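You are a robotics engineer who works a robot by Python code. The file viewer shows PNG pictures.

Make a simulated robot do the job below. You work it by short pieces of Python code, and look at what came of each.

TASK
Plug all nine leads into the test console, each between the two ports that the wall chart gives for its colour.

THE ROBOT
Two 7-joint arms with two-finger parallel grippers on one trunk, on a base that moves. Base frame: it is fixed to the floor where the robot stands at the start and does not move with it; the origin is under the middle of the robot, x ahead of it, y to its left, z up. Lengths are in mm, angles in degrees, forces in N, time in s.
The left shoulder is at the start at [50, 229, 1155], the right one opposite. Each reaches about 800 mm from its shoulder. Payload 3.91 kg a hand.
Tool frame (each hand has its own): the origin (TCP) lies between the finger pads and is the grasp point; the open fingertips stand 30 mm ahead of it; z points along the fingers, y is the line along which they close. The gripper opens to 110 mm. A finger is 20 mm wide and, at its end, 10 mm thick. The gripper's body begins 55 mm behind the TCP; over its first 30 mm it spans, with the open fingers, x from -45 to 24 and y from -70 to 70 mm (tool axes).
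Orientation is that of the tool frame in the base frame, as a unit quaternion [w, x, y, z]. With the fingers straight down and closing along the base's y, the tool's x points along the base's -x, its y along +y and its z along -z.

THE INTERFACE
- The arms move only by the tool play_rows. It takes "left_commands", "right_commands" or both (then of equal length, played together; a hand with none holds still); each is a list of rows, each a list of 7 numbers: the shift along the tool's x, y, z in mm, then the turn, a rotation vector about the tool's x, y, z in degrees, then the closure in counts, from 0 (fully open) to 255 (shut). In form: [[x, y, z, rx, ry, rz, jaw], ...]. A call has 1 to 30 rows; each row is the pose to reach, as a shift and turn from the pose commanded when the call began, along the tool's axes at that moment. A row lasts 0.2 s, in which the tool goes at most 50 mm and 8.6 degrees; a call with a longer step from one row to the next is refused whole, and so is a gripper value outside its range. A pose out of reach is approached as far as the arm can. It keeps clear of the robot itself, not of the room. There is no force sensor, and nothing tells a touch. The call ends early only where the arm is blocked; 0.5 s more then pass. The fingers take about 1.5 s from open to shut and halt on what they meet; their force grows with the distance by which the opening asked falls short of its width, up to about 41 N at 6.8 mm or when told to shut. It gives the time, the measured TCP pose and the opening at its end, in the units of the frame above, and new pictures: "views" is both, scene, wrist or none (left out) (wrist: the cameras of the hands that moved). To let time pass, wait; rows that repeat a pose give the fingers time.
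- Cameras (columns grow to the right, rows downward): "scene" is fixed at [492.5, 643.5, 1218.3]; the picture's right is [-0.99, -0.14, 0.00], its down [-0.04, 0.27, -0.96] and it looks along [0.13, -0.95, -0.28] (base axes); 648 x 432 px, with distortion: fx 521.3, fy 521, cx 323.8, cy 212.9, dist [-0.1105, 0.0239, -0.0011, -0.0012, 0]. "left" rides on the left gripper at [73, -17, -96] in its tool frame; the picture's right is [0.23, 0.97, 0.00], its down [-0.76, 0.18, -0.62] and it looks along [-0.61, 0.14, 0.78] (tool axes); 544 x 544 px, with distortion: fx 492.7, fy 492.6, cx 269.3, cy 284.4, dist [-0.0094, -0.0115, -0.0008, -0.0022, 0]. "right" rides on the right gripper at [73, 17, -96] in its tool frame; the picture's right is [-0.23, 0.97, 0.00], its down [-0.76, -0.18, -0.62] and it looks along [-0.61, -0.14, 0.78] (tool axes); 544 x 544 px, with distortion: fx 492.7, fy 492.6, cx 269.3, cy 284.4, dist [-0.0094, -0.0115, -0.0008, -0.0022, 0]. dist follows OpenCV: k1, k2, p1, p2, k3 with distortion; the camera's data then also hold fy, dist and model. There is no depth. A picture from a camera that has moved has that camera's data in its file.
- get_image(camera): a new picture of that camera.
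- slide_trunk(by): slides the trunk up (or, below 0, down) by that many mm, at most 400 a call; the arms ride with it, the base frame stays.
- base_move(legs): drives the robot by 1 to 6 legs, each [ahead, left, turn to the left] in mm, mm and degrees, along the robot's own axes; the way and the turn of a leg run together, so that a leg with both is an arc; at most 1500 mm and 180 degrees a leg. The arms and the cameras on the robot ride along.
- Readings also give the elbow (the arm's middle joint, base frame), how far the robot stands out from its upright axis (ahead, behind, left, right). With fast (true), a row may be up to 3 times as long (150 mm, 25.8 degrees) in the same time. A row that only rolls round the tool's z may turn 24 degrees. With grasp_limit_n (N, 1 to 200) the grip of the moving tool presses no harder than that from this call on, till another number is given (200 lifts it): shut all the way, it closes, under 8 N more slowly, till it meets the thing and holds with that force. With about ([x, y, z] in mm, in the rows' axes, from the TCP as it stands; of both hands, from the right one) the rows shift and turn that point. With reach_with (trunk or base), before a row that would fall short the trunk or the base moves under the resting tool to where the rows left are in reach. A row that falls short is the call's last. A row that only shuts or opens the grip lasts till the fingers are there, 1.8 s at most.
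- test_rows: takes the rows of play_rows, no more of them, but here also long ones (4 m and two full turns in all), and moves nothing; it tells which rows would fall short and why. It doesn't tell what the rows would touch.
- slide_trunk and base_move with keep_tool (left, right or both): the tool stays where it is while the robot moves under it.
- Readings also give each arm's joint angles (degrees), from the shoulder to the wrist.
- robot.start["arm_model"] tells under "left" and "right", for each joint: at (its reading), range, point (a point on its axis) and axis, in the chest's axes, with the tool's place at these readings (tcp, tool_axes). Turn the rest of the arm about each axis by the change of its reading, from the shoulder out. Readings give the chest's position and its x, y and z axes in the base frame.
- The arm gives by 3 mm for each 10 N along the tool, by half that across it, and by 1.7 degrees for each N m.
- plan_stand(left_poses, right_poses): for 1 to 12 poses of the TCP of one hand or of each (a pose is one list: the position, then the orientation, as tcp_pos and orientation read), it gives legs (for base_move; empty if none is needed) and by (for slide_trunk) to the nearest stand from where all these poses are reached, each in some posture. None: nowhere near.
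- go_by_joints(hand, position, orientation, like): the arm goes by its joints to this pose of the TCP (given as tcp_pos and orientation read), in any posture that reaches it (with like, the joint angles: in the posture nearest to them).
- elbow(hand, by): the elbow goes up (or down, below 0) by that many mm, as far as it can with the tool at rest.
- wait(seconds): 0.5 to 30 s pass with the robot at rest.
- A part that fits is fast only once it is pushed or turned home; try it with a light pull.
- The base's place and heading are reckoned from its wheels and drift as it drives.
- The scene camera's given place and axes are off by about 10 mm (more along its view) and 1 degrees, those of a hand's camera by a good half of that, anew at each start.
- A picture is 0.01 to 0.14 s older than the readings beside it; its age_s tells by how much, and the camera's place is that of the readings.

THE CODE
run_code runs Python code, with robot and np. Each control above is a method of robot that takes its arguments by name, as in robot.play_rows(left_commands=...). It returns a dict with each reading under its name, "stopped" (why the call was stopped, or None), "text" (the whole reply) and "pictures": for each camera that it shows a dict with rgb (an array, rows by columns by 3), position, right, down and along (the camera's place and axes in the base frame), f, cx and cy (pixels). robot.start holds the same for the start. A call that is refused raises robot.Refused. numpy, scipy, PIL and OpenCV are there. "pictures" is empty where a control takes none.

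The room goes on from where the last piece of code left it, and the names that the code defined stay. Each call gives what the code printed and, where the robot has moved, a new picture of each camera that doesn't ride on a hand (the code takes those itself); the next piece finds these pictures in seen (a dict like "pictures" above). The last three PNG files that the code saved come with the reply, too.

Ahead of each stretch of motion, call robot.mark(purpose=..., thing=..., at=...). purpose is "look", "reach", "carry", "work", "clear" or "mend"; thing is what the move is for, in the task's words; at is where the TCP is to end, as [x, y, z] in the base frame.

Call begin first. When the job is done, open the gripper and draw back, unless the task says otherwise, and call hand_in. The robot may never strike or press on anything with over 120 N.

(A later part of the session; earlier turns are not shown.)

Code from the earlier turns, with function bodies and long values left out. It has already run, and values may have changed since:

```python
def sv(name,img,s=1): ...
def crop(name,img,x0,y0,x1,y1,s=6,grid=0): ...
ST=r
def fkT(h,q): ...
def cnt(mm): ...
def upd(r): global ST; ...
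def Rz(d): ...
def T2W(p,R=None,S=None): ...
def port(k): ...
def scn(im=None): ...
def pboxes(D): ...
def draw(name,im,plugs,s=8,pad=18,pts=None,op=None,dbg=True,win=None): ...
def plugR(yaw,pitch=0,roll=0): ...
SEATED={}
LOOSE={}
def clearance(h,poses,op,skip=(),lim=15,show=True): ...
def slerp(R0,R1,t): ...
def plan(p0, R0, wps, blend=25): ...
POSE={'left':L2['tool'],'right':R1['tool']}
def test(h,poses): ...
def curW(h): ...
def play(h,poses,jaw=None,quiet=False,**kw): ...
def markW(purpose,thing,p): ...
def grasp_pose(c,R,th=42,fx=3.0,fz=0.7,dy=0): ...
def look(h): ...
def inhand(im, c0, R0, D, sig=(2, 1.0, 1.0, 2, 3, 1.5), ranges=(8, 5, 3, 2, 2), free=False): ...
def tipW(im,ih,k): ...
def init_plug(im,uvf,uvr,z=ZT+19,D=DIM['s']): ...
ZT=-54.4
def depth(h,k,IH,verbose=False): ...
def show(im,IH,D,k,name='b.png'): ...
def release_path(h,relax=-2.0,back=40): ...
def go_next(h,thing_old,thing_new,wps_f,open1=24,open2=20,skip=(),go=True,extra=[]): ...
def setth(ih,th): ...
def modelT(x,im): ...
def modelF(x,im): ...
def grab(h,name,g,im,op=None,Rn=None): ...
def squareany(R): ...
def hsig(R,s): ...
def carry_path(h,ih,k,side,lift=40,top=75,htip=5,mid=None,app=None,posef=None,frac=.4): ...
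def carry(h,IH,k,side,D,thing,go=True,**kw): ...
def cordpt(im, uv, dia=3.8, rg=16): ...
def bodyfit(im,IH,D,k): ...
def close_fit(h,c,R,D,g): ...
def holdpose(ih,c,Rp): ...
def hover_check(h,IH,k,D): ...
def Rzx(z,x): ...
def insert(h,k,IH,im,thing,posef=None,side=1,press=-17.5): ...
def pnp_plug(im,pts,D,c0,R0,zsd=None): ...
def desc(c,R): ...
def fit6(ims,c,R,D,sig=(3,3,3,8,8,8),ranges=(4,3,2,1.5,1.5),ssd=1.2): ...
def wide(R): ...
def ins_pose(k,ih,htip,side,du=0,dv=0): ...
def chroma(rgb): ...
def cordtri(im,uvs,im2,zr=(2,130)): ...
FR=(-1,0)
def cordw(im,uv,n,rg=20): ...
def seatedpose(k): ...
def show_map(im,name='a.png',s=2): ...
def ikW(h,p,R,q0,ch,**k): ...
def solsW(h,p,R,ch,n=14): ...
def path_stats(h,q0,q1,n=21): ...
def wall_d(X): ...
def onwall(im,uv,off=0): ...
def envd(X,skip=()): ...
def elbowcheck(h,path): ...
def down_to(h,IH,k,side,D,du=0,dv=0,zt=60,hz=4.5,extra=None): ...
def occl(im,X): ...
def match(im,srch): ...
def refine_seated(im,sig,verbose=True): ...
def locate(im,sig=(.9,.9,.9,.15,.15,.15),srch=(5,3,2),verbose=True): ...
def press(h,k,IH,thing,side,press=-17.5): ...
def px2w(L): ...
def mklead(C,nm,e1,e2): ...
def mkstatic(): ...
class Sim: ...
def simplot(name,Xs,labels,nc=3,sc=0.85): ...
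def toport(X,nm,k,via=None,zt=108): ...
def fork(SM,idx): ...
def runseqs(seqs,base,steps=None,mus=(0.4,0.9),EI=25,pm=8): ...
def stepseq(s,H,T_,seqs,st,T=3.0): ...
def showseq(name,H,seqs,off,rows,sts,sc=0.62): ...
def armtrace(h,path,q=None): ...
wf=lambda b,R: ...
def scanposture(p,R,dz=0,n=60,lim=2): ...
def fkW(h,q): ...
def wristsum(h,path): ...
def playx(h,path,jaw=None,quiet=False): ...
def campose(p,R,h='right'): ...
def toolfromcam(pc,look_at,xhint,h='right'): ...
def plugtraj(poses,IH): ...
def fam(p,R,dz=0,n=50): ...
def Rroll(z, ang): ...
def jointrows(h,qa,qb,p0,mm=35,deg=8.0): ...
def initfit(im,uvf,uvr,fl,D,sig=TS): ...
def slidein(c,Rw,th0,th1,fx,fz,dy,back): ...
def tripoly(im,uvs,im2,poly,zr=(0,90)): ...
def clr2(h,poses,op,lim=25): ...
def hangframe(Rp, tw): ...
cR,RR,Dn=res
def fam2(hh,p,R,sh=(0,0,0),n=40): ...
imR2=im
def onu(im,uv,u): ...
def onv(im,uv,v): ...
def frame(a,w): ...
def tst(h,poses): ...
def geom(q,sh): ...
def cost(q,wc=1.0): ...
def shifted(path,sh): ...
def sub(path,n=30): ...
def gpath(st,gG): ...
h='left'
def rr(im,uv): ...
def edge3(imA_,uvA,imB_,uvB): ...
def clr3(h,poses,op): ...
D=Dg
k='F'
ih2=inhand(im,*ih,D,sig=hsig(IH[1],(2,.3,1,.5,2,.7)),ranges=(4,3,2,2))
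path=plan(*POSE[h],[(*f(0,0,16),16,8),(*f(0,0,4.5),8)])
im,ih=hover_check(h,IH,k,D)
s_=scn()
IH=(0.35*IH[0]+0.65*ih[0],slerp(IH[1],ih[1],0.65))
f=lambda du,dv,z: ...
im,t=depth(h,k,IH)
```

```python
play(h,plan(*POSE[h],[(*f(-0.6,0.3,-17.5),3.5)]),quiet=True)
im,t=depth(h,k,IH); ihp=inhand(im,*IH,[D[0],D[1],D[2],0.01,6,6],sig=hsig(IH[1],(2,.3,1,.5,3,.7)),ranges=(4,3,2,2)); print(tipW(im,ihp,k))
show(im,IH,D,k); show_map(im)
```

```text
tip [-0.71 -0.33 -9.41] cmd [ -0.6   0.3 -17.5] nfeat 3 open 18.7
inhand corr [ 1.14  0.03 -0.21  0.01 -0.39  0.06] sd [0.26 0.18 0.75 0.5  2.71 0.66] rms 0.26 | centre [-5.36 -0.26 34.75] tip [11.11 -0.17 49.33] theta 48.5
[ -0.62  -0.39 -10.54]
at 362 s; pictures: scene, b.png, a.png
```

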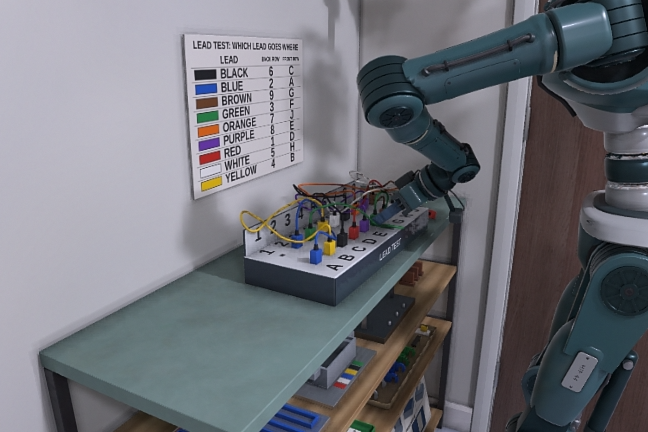

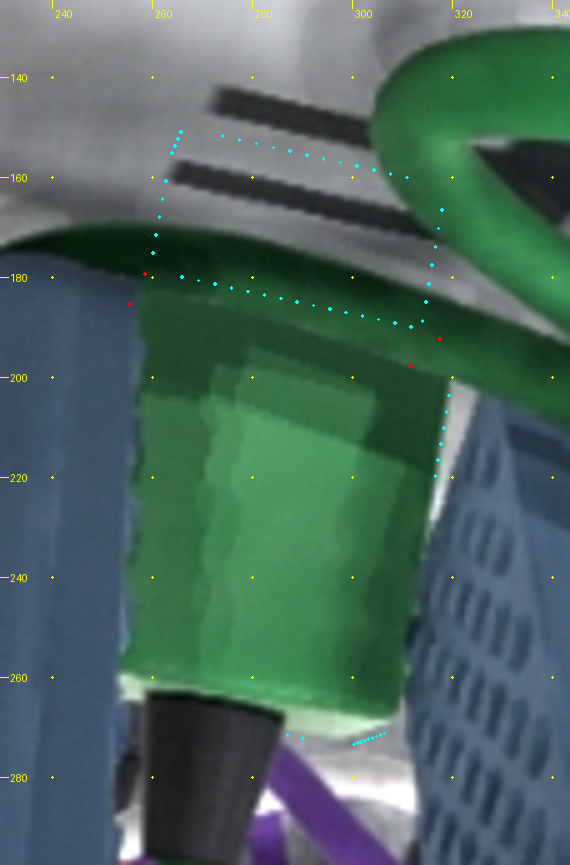

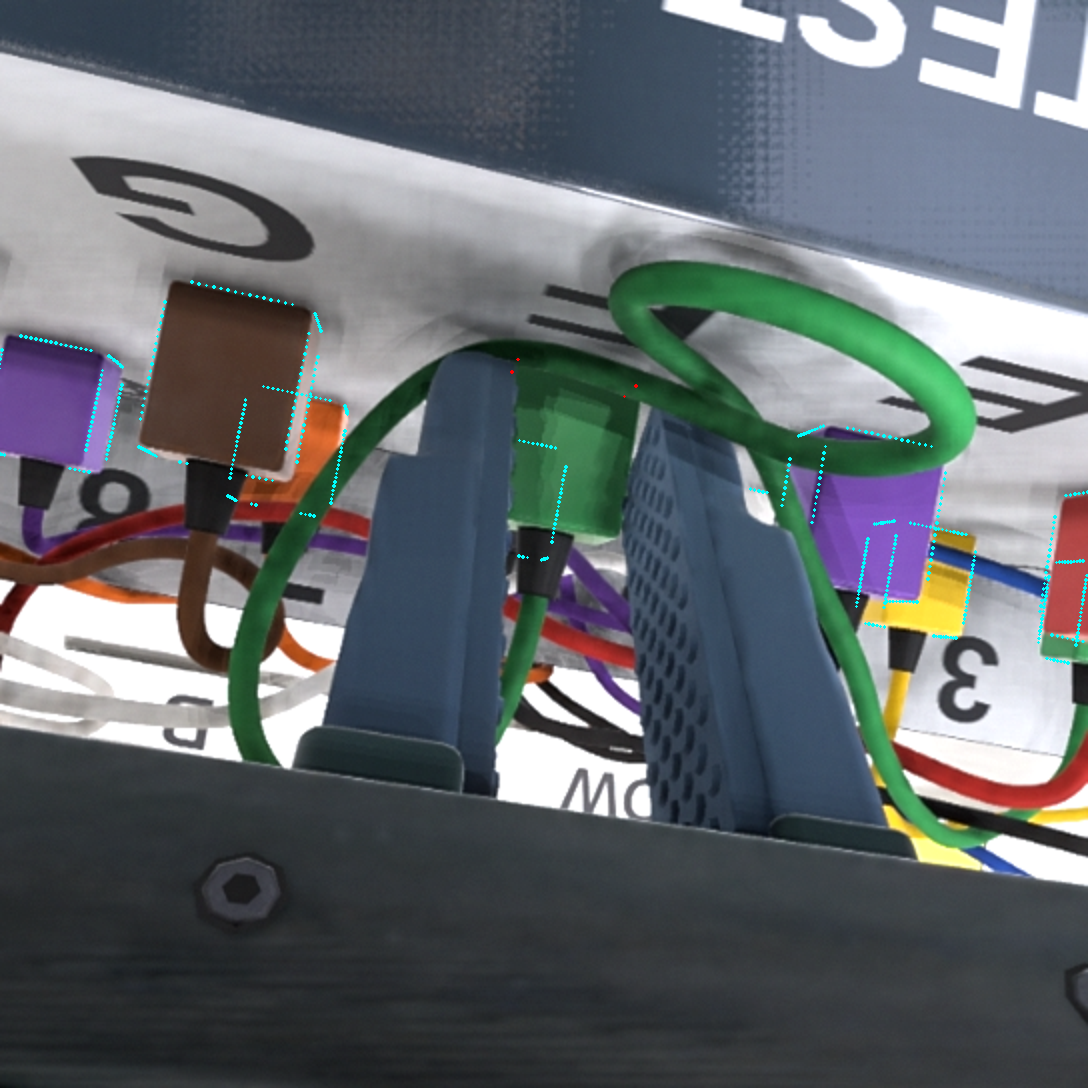

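```python
markW('mend','green lead, regrip higher',POSE[h][0]+[2.5,0,12])
pn,Rn_=f(-0.6,0.3,-9.6)
play(h,[(pn,Rn_)],cnt(24),quiet=True)
pg=pn+[2.7,0,4.2]; play(h,[(pg,Rn_)],quiet=True); play(h,[(pg,Rn_)],255,quiet=True)
im=look(h); locate(im); pt,Rt_=im['tool']
cw=port(k)+[0,0,12.4]; Rw=Rn_@IH[1]
c0=Rt_.T@(cw-pt); c0[1]=-0.1; print('nominal',c0)
IH2=inhand(im,c0,IH[1],[D[0],D[1],D[2],0.01,6,6],sig=hsig(IH[1],(1.0,.3,0.4,.5,1,.7)),ranges=(3,2,2)); print(tipW(im,IH2,k),ST[h+'_opening'])
show(im,IH2,D,k); show_map(im)
```

```text
locate [-0.81 -0.74  0.93  0.    0.02 -0.  ] sd [0.41 0.17 0.22 0.13 0.15 0.15] gE:0.7 gF:0.7 gG:0.3
 +seated ['E', '4', '6', '8', '7', 'G', 'D'] [-1.22 -0.7   0.88  0.13  0.16  0.13] sd [0.25 0.14 0.14]
nominal [-1.14 -0.1  35.74]
inhand corr [ 0.41 -0.09  0.04 -0.08  0.16  0.42] sd [0.13 0.13 0.35 0.49 0.75 0.51] rms 0.41 | centre [-0.81 -0.01 35.98] tip [15.52 -0.06 50.72] theta 47.9
[  0.06   0.05 -10.01] 18.9
at 365 s; pictures: scene, b.png, a.png
```

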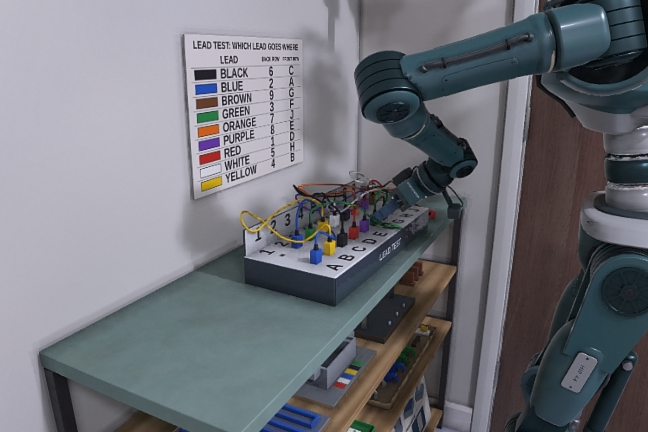

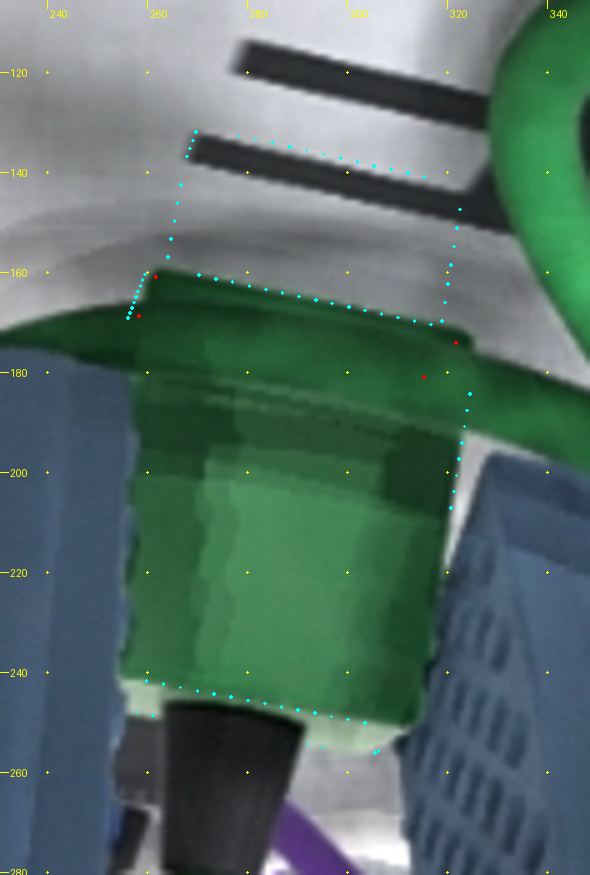

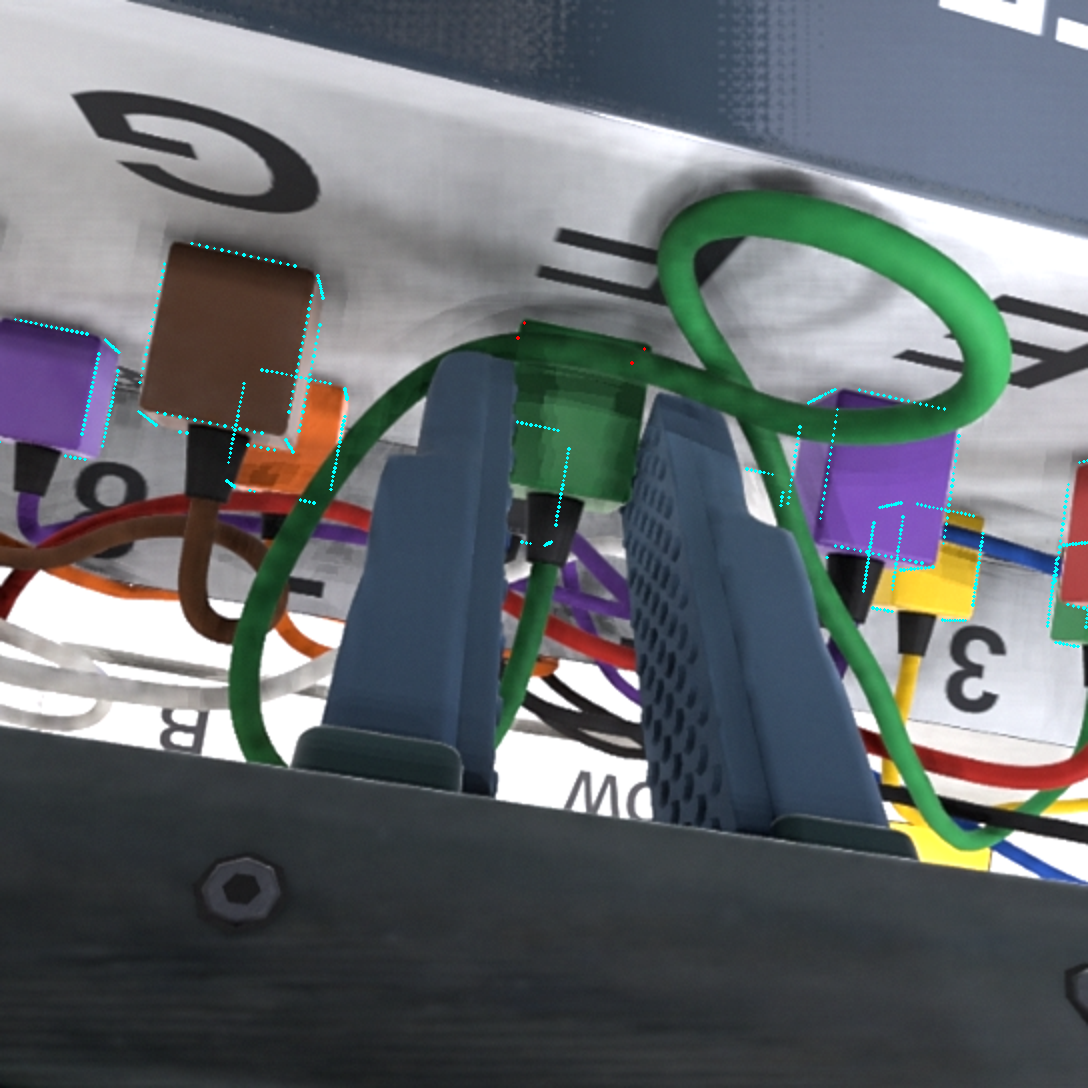

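```python
IH=IH2; POSE[h]=im['tool']
ok,im=press(h,k,IH,'green lead',FR,press=-16.5); show(im,IH,D,k); show_map(im)
```

```text
tip [ 0.06  0.02 -9.94] cmd [  0.   -0.  -16.5] nfeat 3 open 18.9
  tip [  0.01   0.05 -10.08] cmd [ 0.   -0.   -7.94] nfeat 3 open 18.9
HOLDS
at 366 s; pictures: scene, b.png, a.png
```

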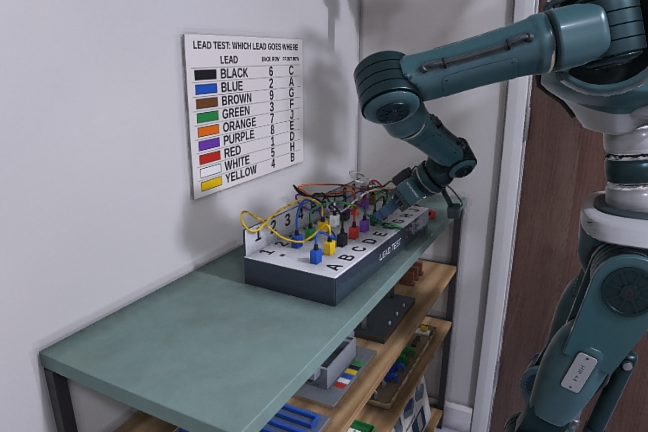

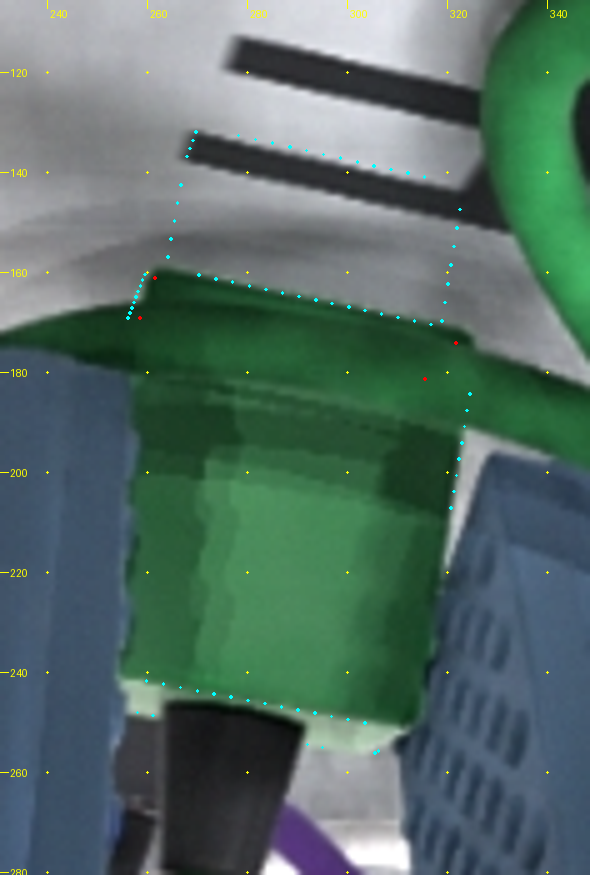

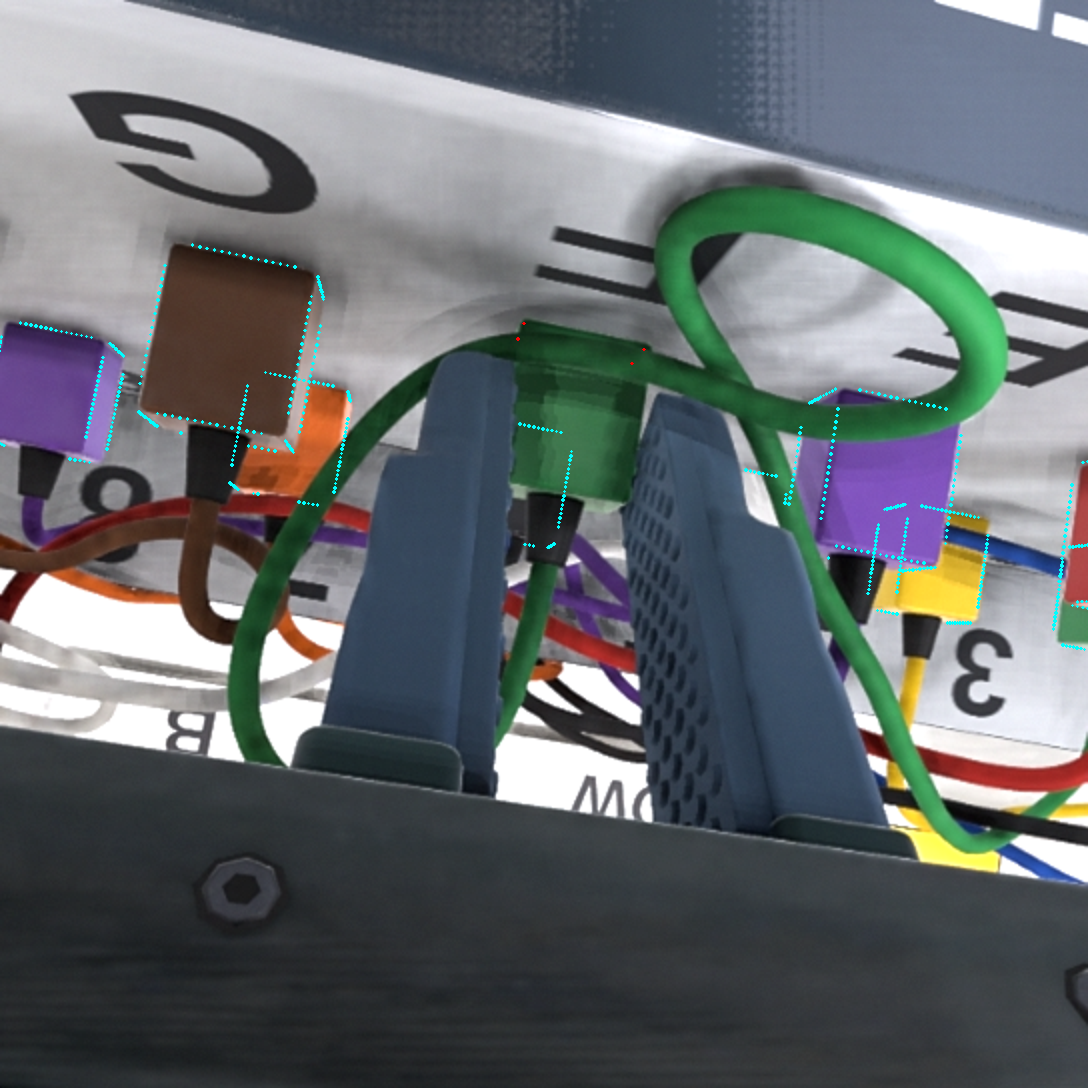

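```python
SEATED['F']='green'
p,R_=POSE[h]; p1=p+[0,0,-2.0]; back=p1-R_[:,2]*68+[0,0,1]
markW('clear','green lead',back)
play(h,[(p1,R_)],cnt(25),quiet=True); playx(h,plan(p1,R_,[(back,R_,15)]))
im=look(h); locate(im); show_map(im)
s_=scn(); crop('b.png',np.clip(s_['rgb']*1.3,0,255).astype(np.uint8),300,130,490,280,6)
ir=look('right'); crop('c.png',np.clip(ir['rgb']*1.3,0,255).astype(np.uint8),220,0,500,280,4)
```

```text
left at [-111.2  -47.    82. ] err [ 1.7  1.7 -0.1] [-0.4 -0.2 -0.4] open 24.7 q [  77   26 -120  129   12  -92  118] elb [-162.  222.  316.] chz 1265.1 t 368.3
locate [-1.1  -0.16  0.17  0.03  0.03  0.02] sd [0.5  0.28 0.35 0.12 0.14 0.12] gE:0.4 gF:0.2 gG:0.6 g3:0.4
 +seated ['E', '3', '4', '6', '8', '7', 'G', 'H', 'D', '5', 'F'] [-1.62 -0.24  0.23  0.12  0.16  0.1 ] sd [0.27 0.23 0.22]
at 368 s; pictures: scene, a.png, b.png, c.png
```

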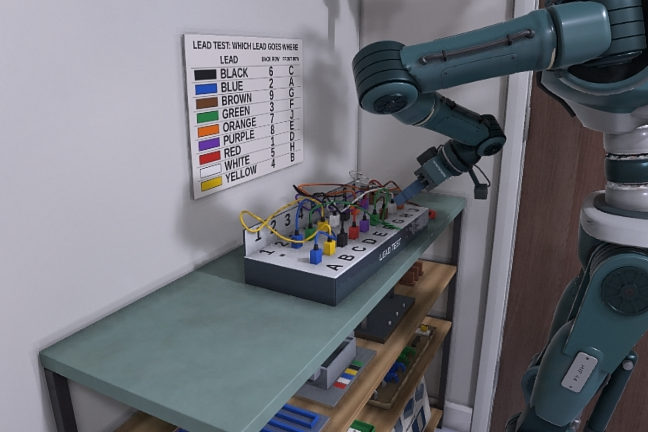

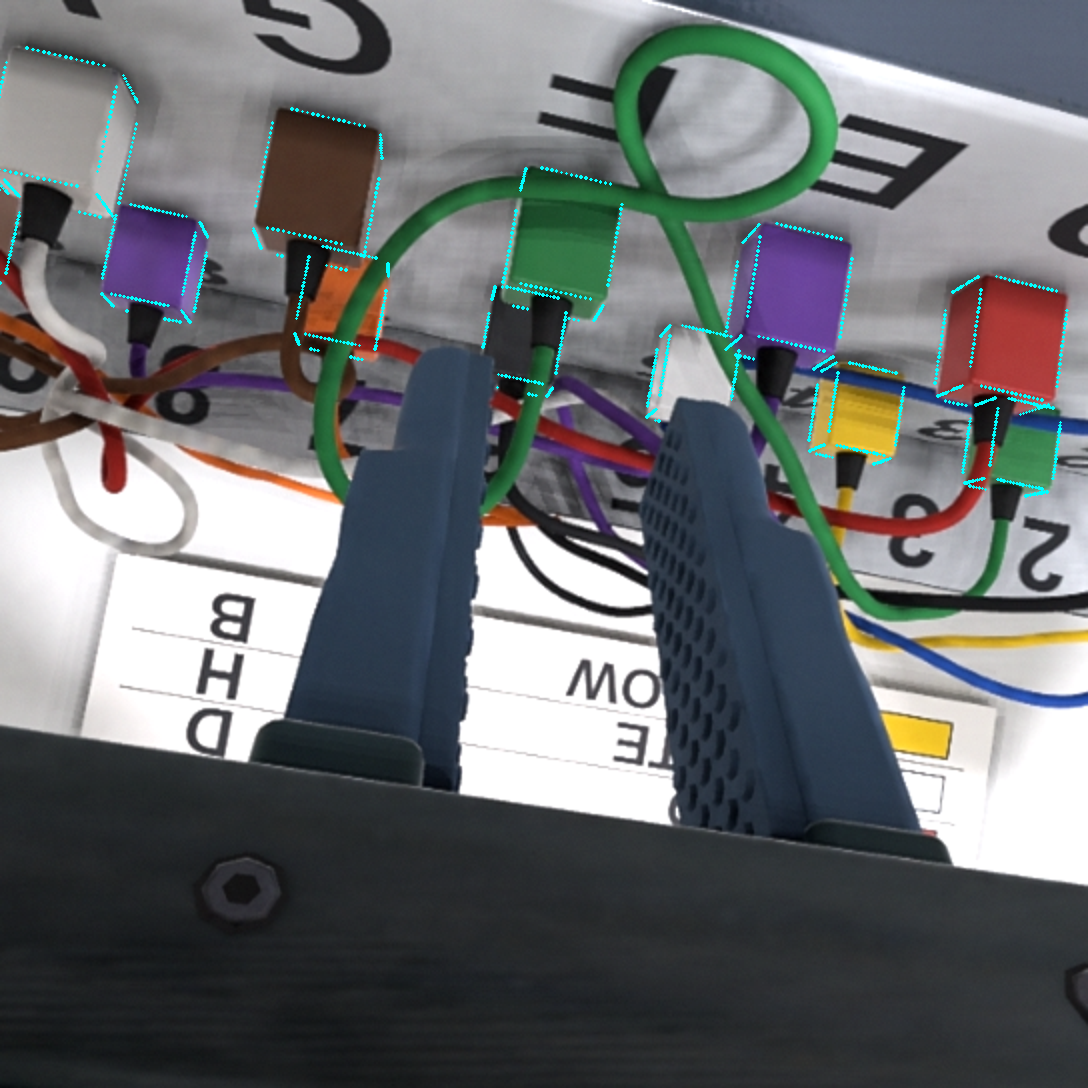

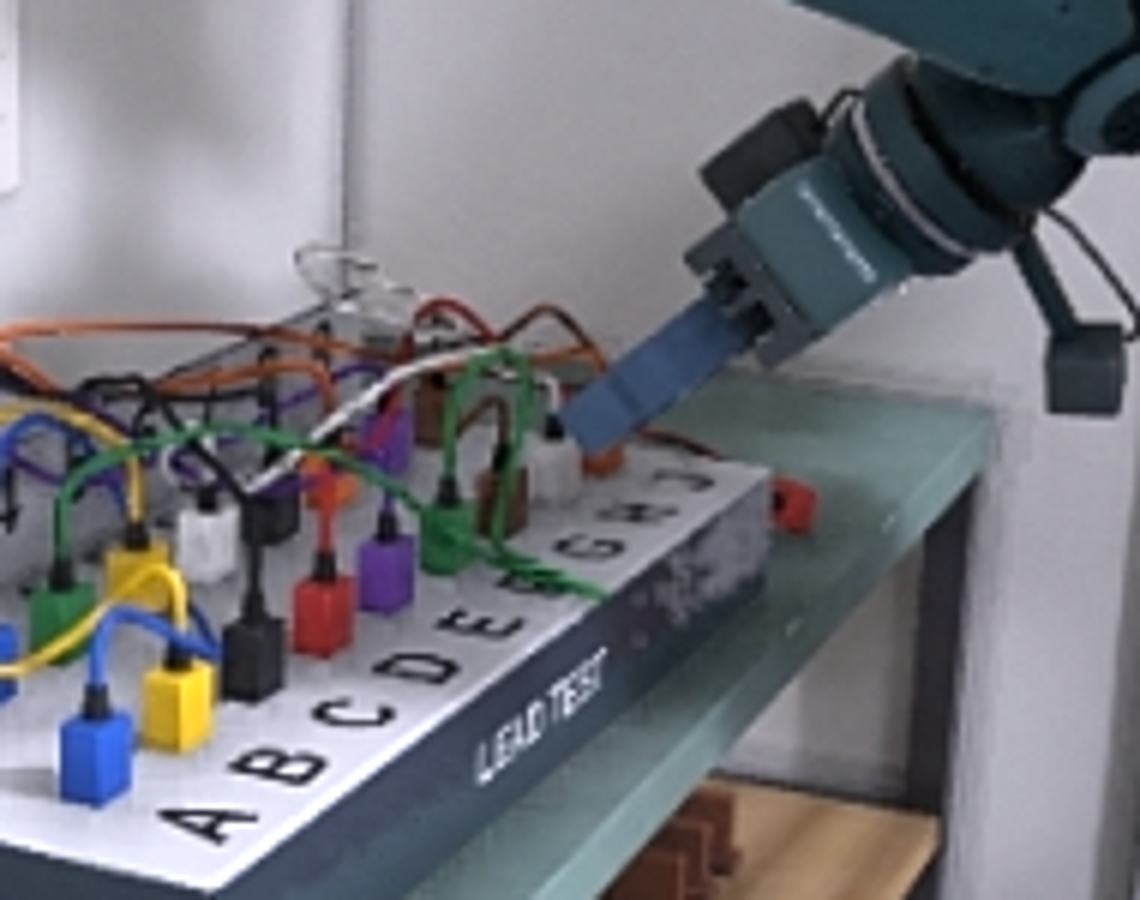

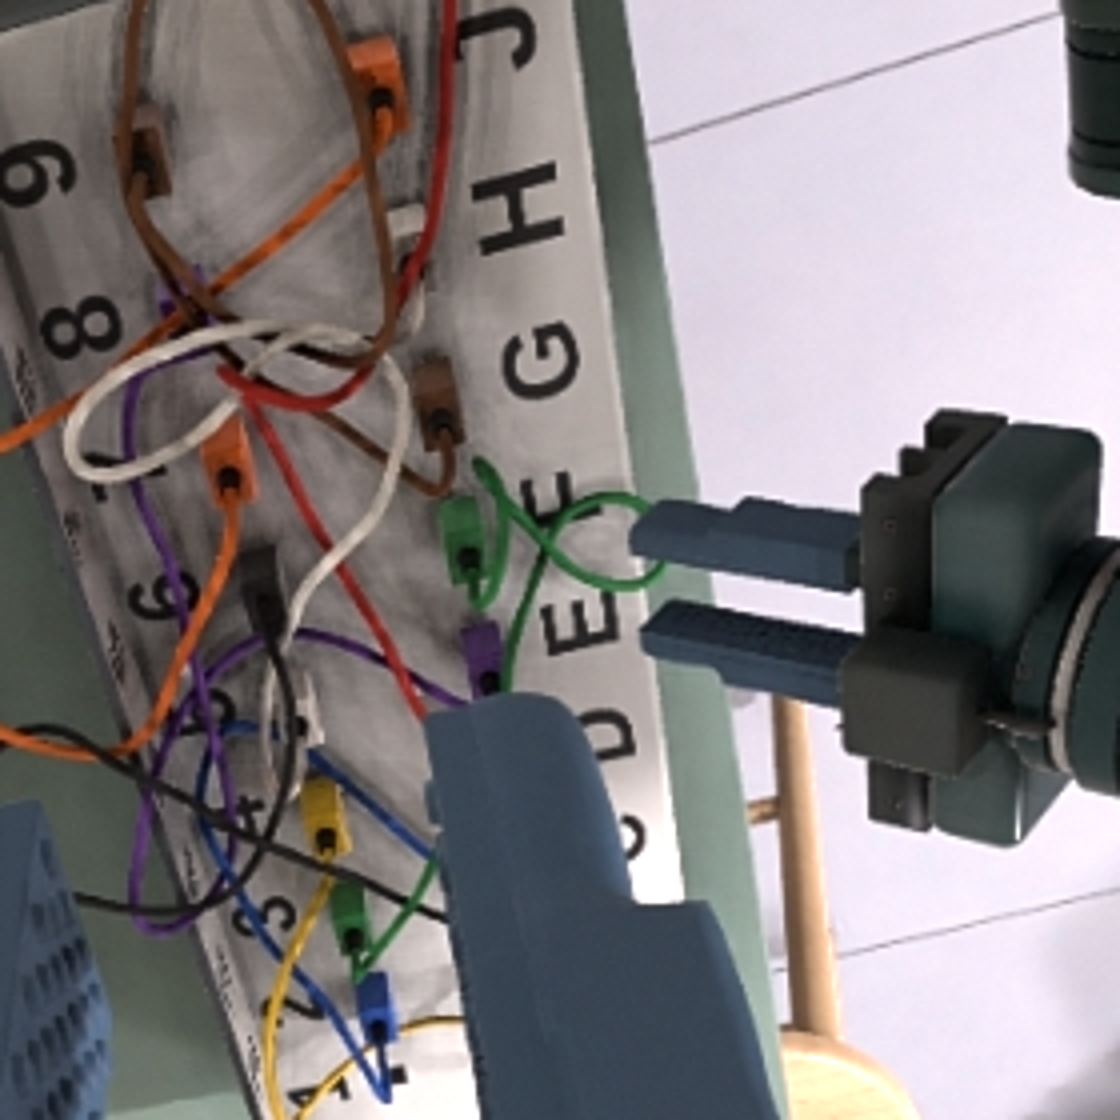

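```python
POSE[h]=im['tool']; p0,R0=POSE[h]; D=Dn
cR,RR,_=LOOSE['R2']; gR=grasp_pose(cR,RR,56,0,2); pre=(gR[0]+[0,0,40],gR[1])
app=plan(p0,R0,[(np.array([-125,-130,135.]),slerp(R0,gR[1],0.42),36,50),(np.array([-88,-285,90.]),slerp(R0,gR[1],0.95),38,40),(*pre,24)])
print(len(app)); clearance(h,app+[gR],22,skip=('R2',),lim=60); Q=wristsum(h,app+[gR]); print(tst(h,sub(app+[gR])))
ihn=(gR[1].T@(cR-gR[0]),gR[1].T@RR)
def hp_(c,z,x):
    Rt=Rzx(z,x); return np.array(c,float)-Rt@ihn[0],Rt
def mkcarry(ih):
    global ihn; ihn=ih
    return [(gR[0]+[-4,3,40],gR[1],22,20),(*hp_((-98,-250,110),(-0.08,-0.42,-0.9),(-0.6,-0.8,0.3)),30,50),(*hp_((-92,-130,175),(0.05,-0.35,-0.93),(-1,-0.15,0)),30,50),(*hp_((-55,0,180),(0.12,-0.45,-0.88),(-0.8,0.6,-0.3)),30,50),(*hp_((-5,100,135),(0.08,-0.68,-0.73),(-0.3,0.7,-0.6)),25,30),(*ins_pose('1',ih,45,1),20,20),(*ins_pose('1',ih,-17,1),15)]
car=plan(*gR,mkcarry(ihn)); print(len(car))
for sh in ((0,0,0),(0,0,-60),(0,0,-120),(45,0,0),(45,0,-60)):
    q=np.array(ST['left_joint angles']); t=armtrace(h,shifted(app+[gR]+car,sh),q); Q=np.array([x[3] for x in t]); print(sh,'min',Q.min(0),'max',Q.max(0),'err',max(x[4] for x in t),'end',Q[-1])
```

```text
15
clear {'tips-table': (5.5, 15), 'body-console': (8.3, 15), 'body-sJ': (17.5, 15), 'fing-table': (26.3, 15), 'wrist-sJ': (30.6, 15), 'fing-console': (33.5, 15), 'wrist-console': (53.3, 15), 'tips-console': (56.9, 15), 'body-s9': (57.2, 15)}
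q5 21..67 q6 -94..-61 q7 120..146 q3 -114..-72 q4 58..128 maxstep 8 err 0.0 elbow-wall 527 fore 303 [ 48.  -7. -73.  58.  67. -61. 134.]
every row is in reach
34
(0, 0, 0) min [  48.   -7. -114.   12.   21.  -95. -123.] max [ 76.  61. -52. 128. 121. -61. 146.] err 0.1 end [  57.   32.  -54.   12.  117.  -95. -123.]
(0, 0, -60) min [  49.   -4. -107.   39.   31.  -99. -106.] max [ 82.  59. -42. 134. 116. -67. 150.] err 0.0 end [  51.   43.  -44.   39.  114.  -94. -106.]
(0, 0, -120) min [  50.   -3.  -98.   50.   42. -103.  -95.] max [ 89.  56. -33. 137. 112. -72. 154.] err 0.1 end [ 50.  46. -35.  50. 110. -98. -95.]
(45, 0, 0) min [  41.   -4. -115.   46.   18. -102. -111.] max [ 73.  68. -48. 134. 124. -64. 151.] err 0.0 end [  42.   48.  -50.   46.  122.  -86. -111.]
(45, 0, -60) min [  36.   -2. -107.   58.   29. -108.  -99.] max [ 78.  64. -32. 140. 117. -72. 155.] err 0.0 end [ 37.  50. -34.  58. 114. -91. -99.]
at 368 s; pictures: scene
```

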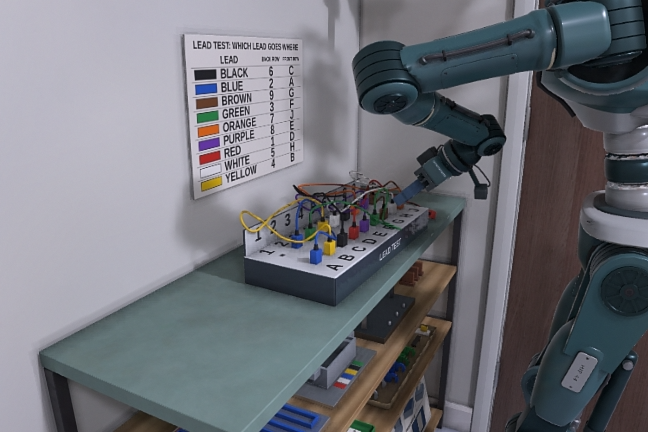

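```python
hi=(pre[0]+[0,0,125],pre[1])
app=plan(p0,R0,[(np.array([-125,-120,145.]),slerp(R0,gR[1],0.4),36,60),(*hi,36)])
clearance(h,app,22,skip=('R2',),lim=70); wristsum(h,app); r=test(h,app); print(len(app))
if 'every row' in r['text']:
    markW('reach','red lead, loose plug',gR[0])
    if playx(h,app,cnt(22)):
        r=upd(robot.slide_trunk(by=-120)); POSE[h]=curW(h); POSE['right']=curW('right'); print(r['stopped'],POSE[h][0].round(1),POSE['right'][0].round(),ST['chest position'],ST['time_s'])
        im=look(h); sv('a.png',im['rgb'],2); c,R,_=fit6([im],cR,RR,Dn,sig=(3,3,1.5,4,4,4),ranges=(10,6,3,2,1.5)); draw('b.png',im,[(c,R,Dn)],pad=40)
```

```text
clear {'tips-console': (64.1, 0), 'tips-sF': (65.9, 0), 'tips-sG': (67.2, 0)}
q5 21..71 q6 -95..-78 q7 120..151 q3 -114..-67 q4 77..129 maxstep 8 err 0.0 elbow-wall 545 fore 303 [ 61.  -3. -67.  77.  71. -78. 151.]
test: every row is in reach
14
left at [ -73.6 -301.4  147.5] err [-0.6  0.   0.1] [ 0.1 -0.2 -0.1] open 21.9 q [ 60  -3 -67  78  71 -78 151] elb [-169.   62.  243.] chz 1265.3 t 371.5
None [ -73.2 -301.    27.1] [ -11. -298.  429.] [66.5, -319.7, 1144.6] 373.5
c [ -77.5 -317.   -45.1] axis [-0.1  -0.99 -0.1 ] yaw -95.7 nose-down 5.6 y-tilt -0.2 sd [0.26 0.16 1.32 1.43 1.45 0.69] scene off [0. 0. 0.] rms 0.27
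at 373 s; pictures: scene, a.png, b.png
```

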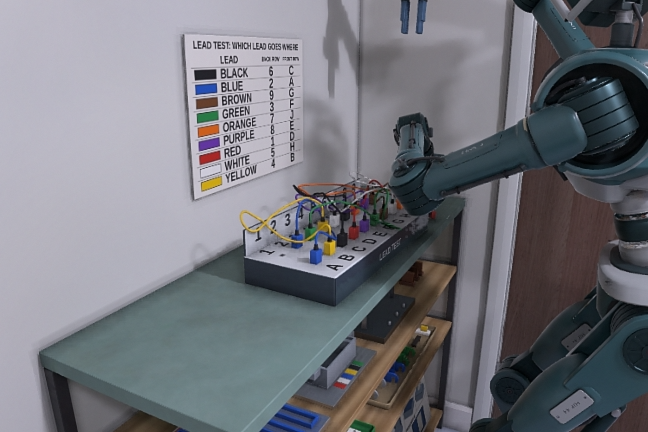

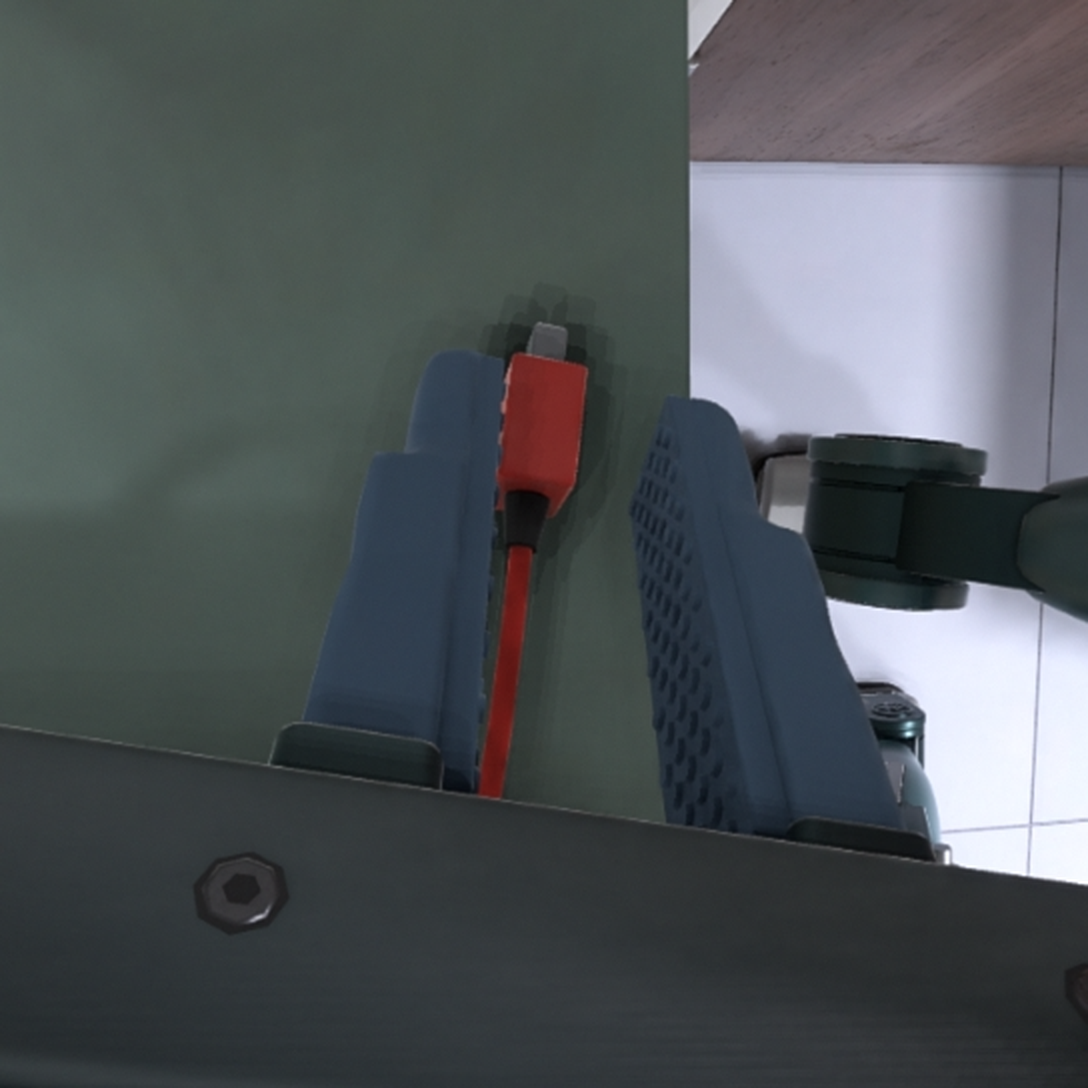

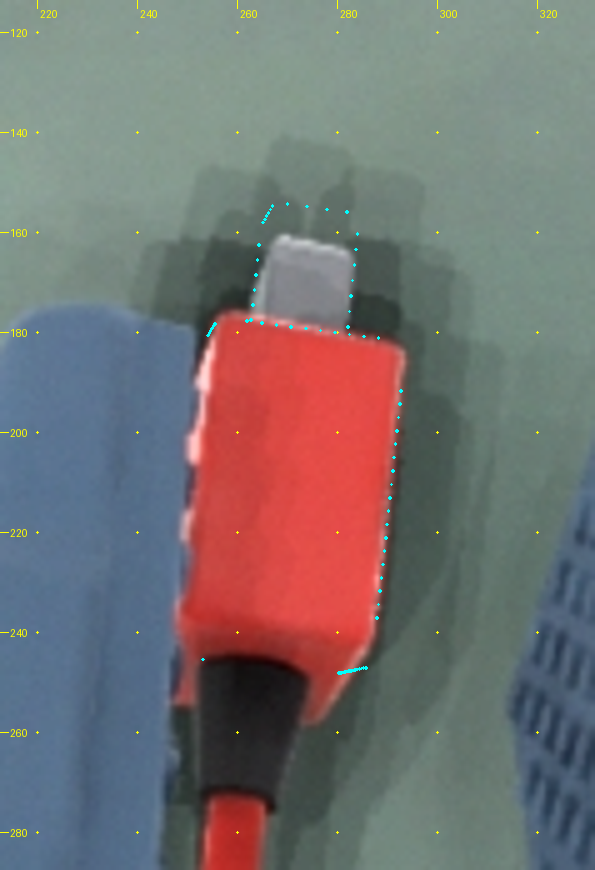

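```python
c,yw=init_plug(im,(275,180),(267,240),z=ZT+19); c[2]=-45.0; print(c,yw)
c,R,_=fit6([im],c,plugR(yw),Dn,sig=(2,2,0.8,4,3,4),ranges=(4,3,2,1.5)); draw('b.png',im,[(c,R,Dn)],pad=40)
LOOSE['R2']=(c,R,Dn); gR=grasp_pose(c,R,56,0,2)
POSE[h]=im['tool']; pth=plan(*POSE[h],[(*gR,12)]); clearance(h,pth,22,skip=('R2',),lim=30)
t=armtrace(h,pth); q=t[-1][3]; J=np.array([T2W(j) for j in fkT(h,q)[2]]); print(q,J[3].round(),J[5].round())
F_=np.array([J[3]+(J[5]-J[3])*s for s in np.linspace(0,1,11)])
for nm,P in (('green arc',(-45,-62,85)),('brown loop',(-20,-205,72)),('white bight',(50,-135,90)),('red curl',(10,-140,80)),('console edge',(-94,0,0))): print(nm,np.linalg.norm(F_-P,axis=1).min().round())
```

```text
init len 21.7
[ -77.21 -318.62  -45.  ] -96.64132319025106
c [ -77.5 -317.7  -44.8] axis [-0.08 -1.   -0.  ] yaw -94.8 nose-down 0.2 y-tilt -0.6 sd [0.23 0.4  0.71 1.39 2.63 0.73] scene off [0. 0. 0.] rms 0.23
clear {'body-console': (5.0, 3), 'tips-table': (5.8, 3), 'body-sJ': (12.0, 3), 'fing-table': (26.0, 3), 'wrist-sJ': (28.2, 3)}
[ 55.  -1. -69.  79.  66. -70. 154.] [-183.   77.   98.] [ -63. -195.  142.]
green arc 81.0
brown loop 83.0
white bight 138.0
red curl 107.0
console edge 123.0
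at 373 s; pictures: b.png
```

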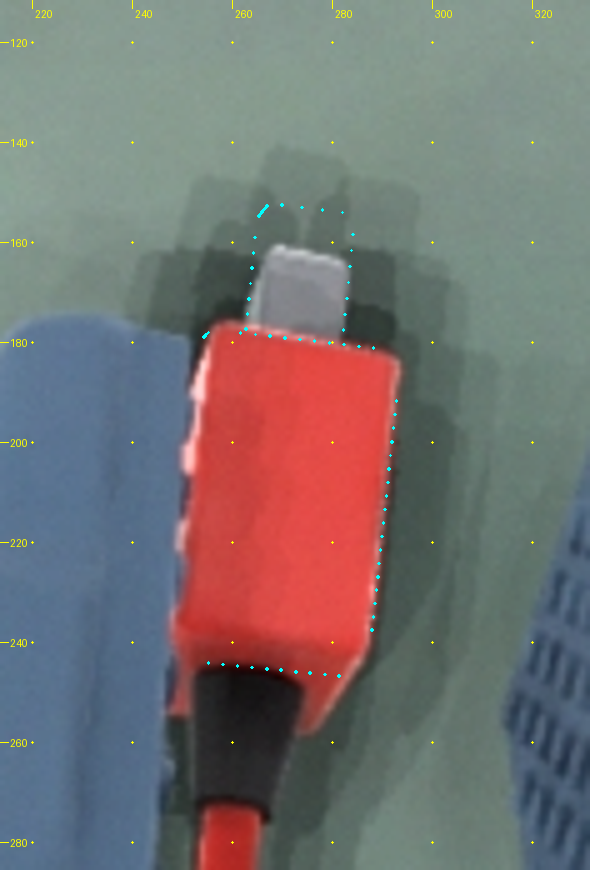

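```python
c2,R2_=pnp_plug(im,[((1,1,1),(256,175.3)),((1,-1,1),(293.8,182.7)),((-1,-1,1),(287,244)),((-1,1,1),(248,238)),((-1,-1,-1),(277,259.5))],Dn,c,R,zsd=6); print(desc(c2,R2_))
c,R,_=fit6([im],c2,R2_,Dn,sig=(2,2,2,4,4,4),ranges=(3,2,1.5)); draw('b.png',im,[(c,R,Dn)],pad=40)
X=np.array([[x,y,z] for lo,hi in pboxes(Dn) for x in (lo[0],hi[0]) for y in (lo[1],hi[1]) for z in (lo[2],hi[2])]); print('lowest',(c+X@R.T)[:,2].reshape(-1,8).min(1))
ir=look('right'); sv('a.png',ir['rgb'],2)
c3,R3_,_=fit6([imR2],cR,RR,Dn); draw('c.png',imR2,[(c3,R3_,Dn)],pad=40)
```

```text
pnp res 0.3
c [ -76.4 -315.4  -40.2] axis [-0.14 -0.92 -0.37] yaw -98.7 nose-down 21.7 y-tilt -0.3
c [ -76.4 -315.5  -41.2] axis [-0.15 -0.91 -0.4 ] yaw -99.3 nose-down 23.3 y-tilt 0.7 sd [0.31 0.14 1.59 0.78 1.1  0.48] scene off [0. 0. 0.] rms 0.28
lowest [-54.64 -53.76]
c [ -76.2 -316.7  -46. ] axis [-0.18 -0.98 -0.05] yaw -100.1 nose-down 3.0 y-tilt -1.3 sd [0.13 0.25 2.28 0.7  1.52 0.54] scene off [0. 0. 0.] rms 0.25
at 373 s; pictures: b.png, a.png, c.png
```

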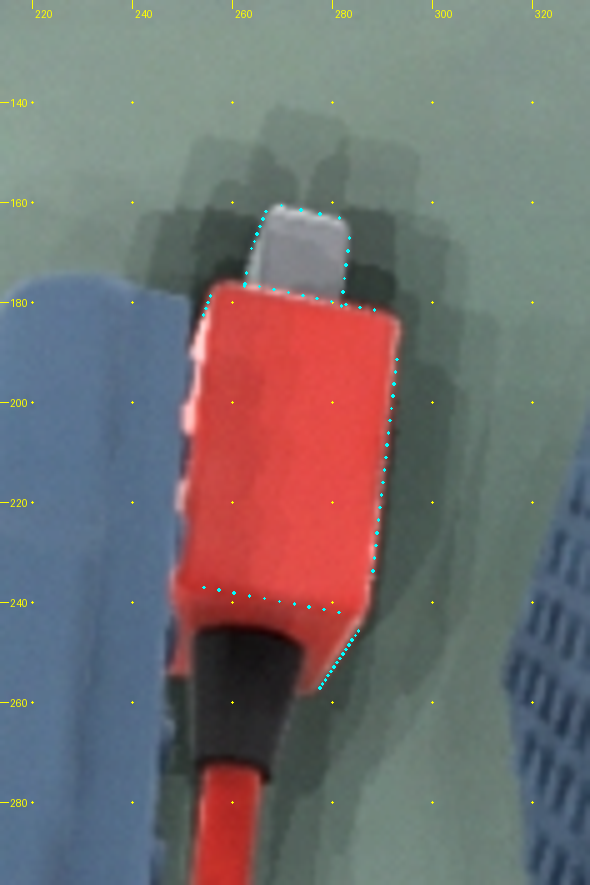

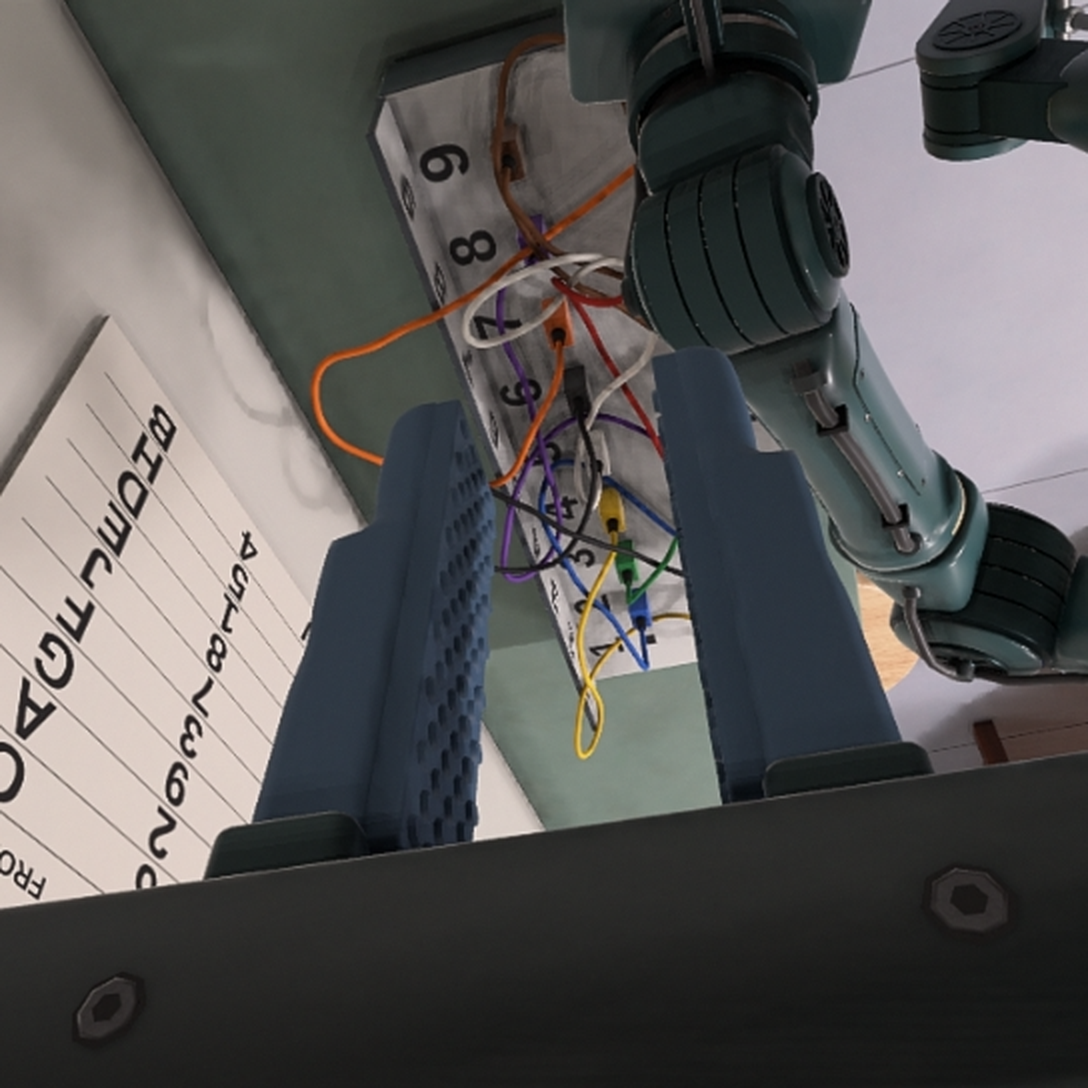

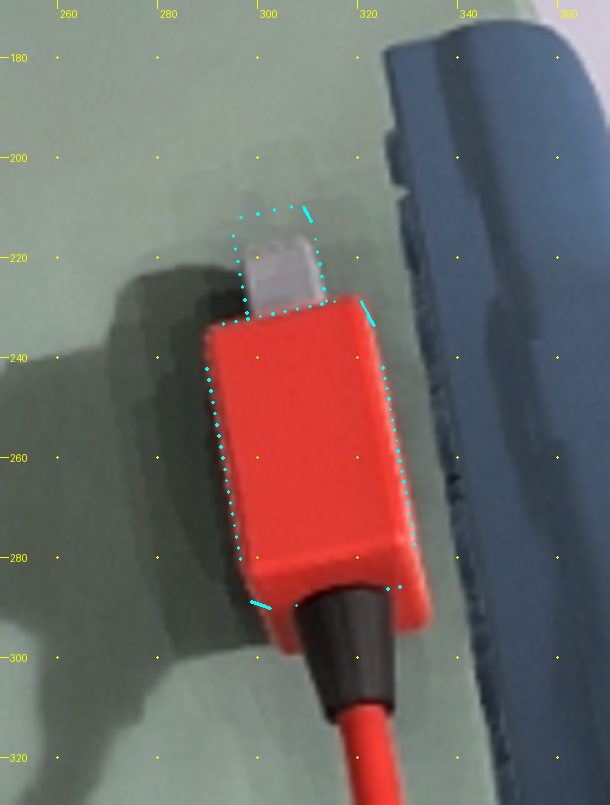

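```python
LOOSE['R2']=(c,R,Dn); D=Dn; gR=grasp_pose(c,R,44,1.5,1.0)
POSE[h]=im['tool']; pth=plan(*POSE[h],[(gR[0]+[0,0,20],gR[1],14,6),(*gR,10)]); wristsum(h,pth); r=test(h,pth)
if 'every row' in r['text']:
    im2,IH=grab(h,'R2',gR,im); print(ST[h+'_opening']); sv('a.png',im2['rgb'],2)
```

```text
q5 66..69 q6 -80..-78 q7 153..154 q3 -73..-70 q4 73..76 maxstep 2 err 0.1 elbow-wall 525 fore 275 [ 61.  -7. -73.  73.  66. -78. 153.]
test: every row is in reach
clear {'tips-table': (9.5, 3)}
left at [ -74.8 -306.2  -14.3] err [ 0.2 -0.4 -1.2] [-0.6  0.2 -0.1] open 13.1 q [ 60  -7 -73  73  66 -78 152] elb [-172.   47.  128.] chz 1144.5 t 375.2
nominal [-1.76  0.05 29.62]
inhand corr [-0.39 -0.07 -0.29  0.03 -0.69 -0.2 ] sd [0.22 0.16 0.57 0.47 0.64 0.45] rms 0.32 | centre [-2.24  0.12 29.54] tip [13.23  0.19 45.18] theta 44.7
13.1
at 375 s; pictures: scene, b.png, a.png
```

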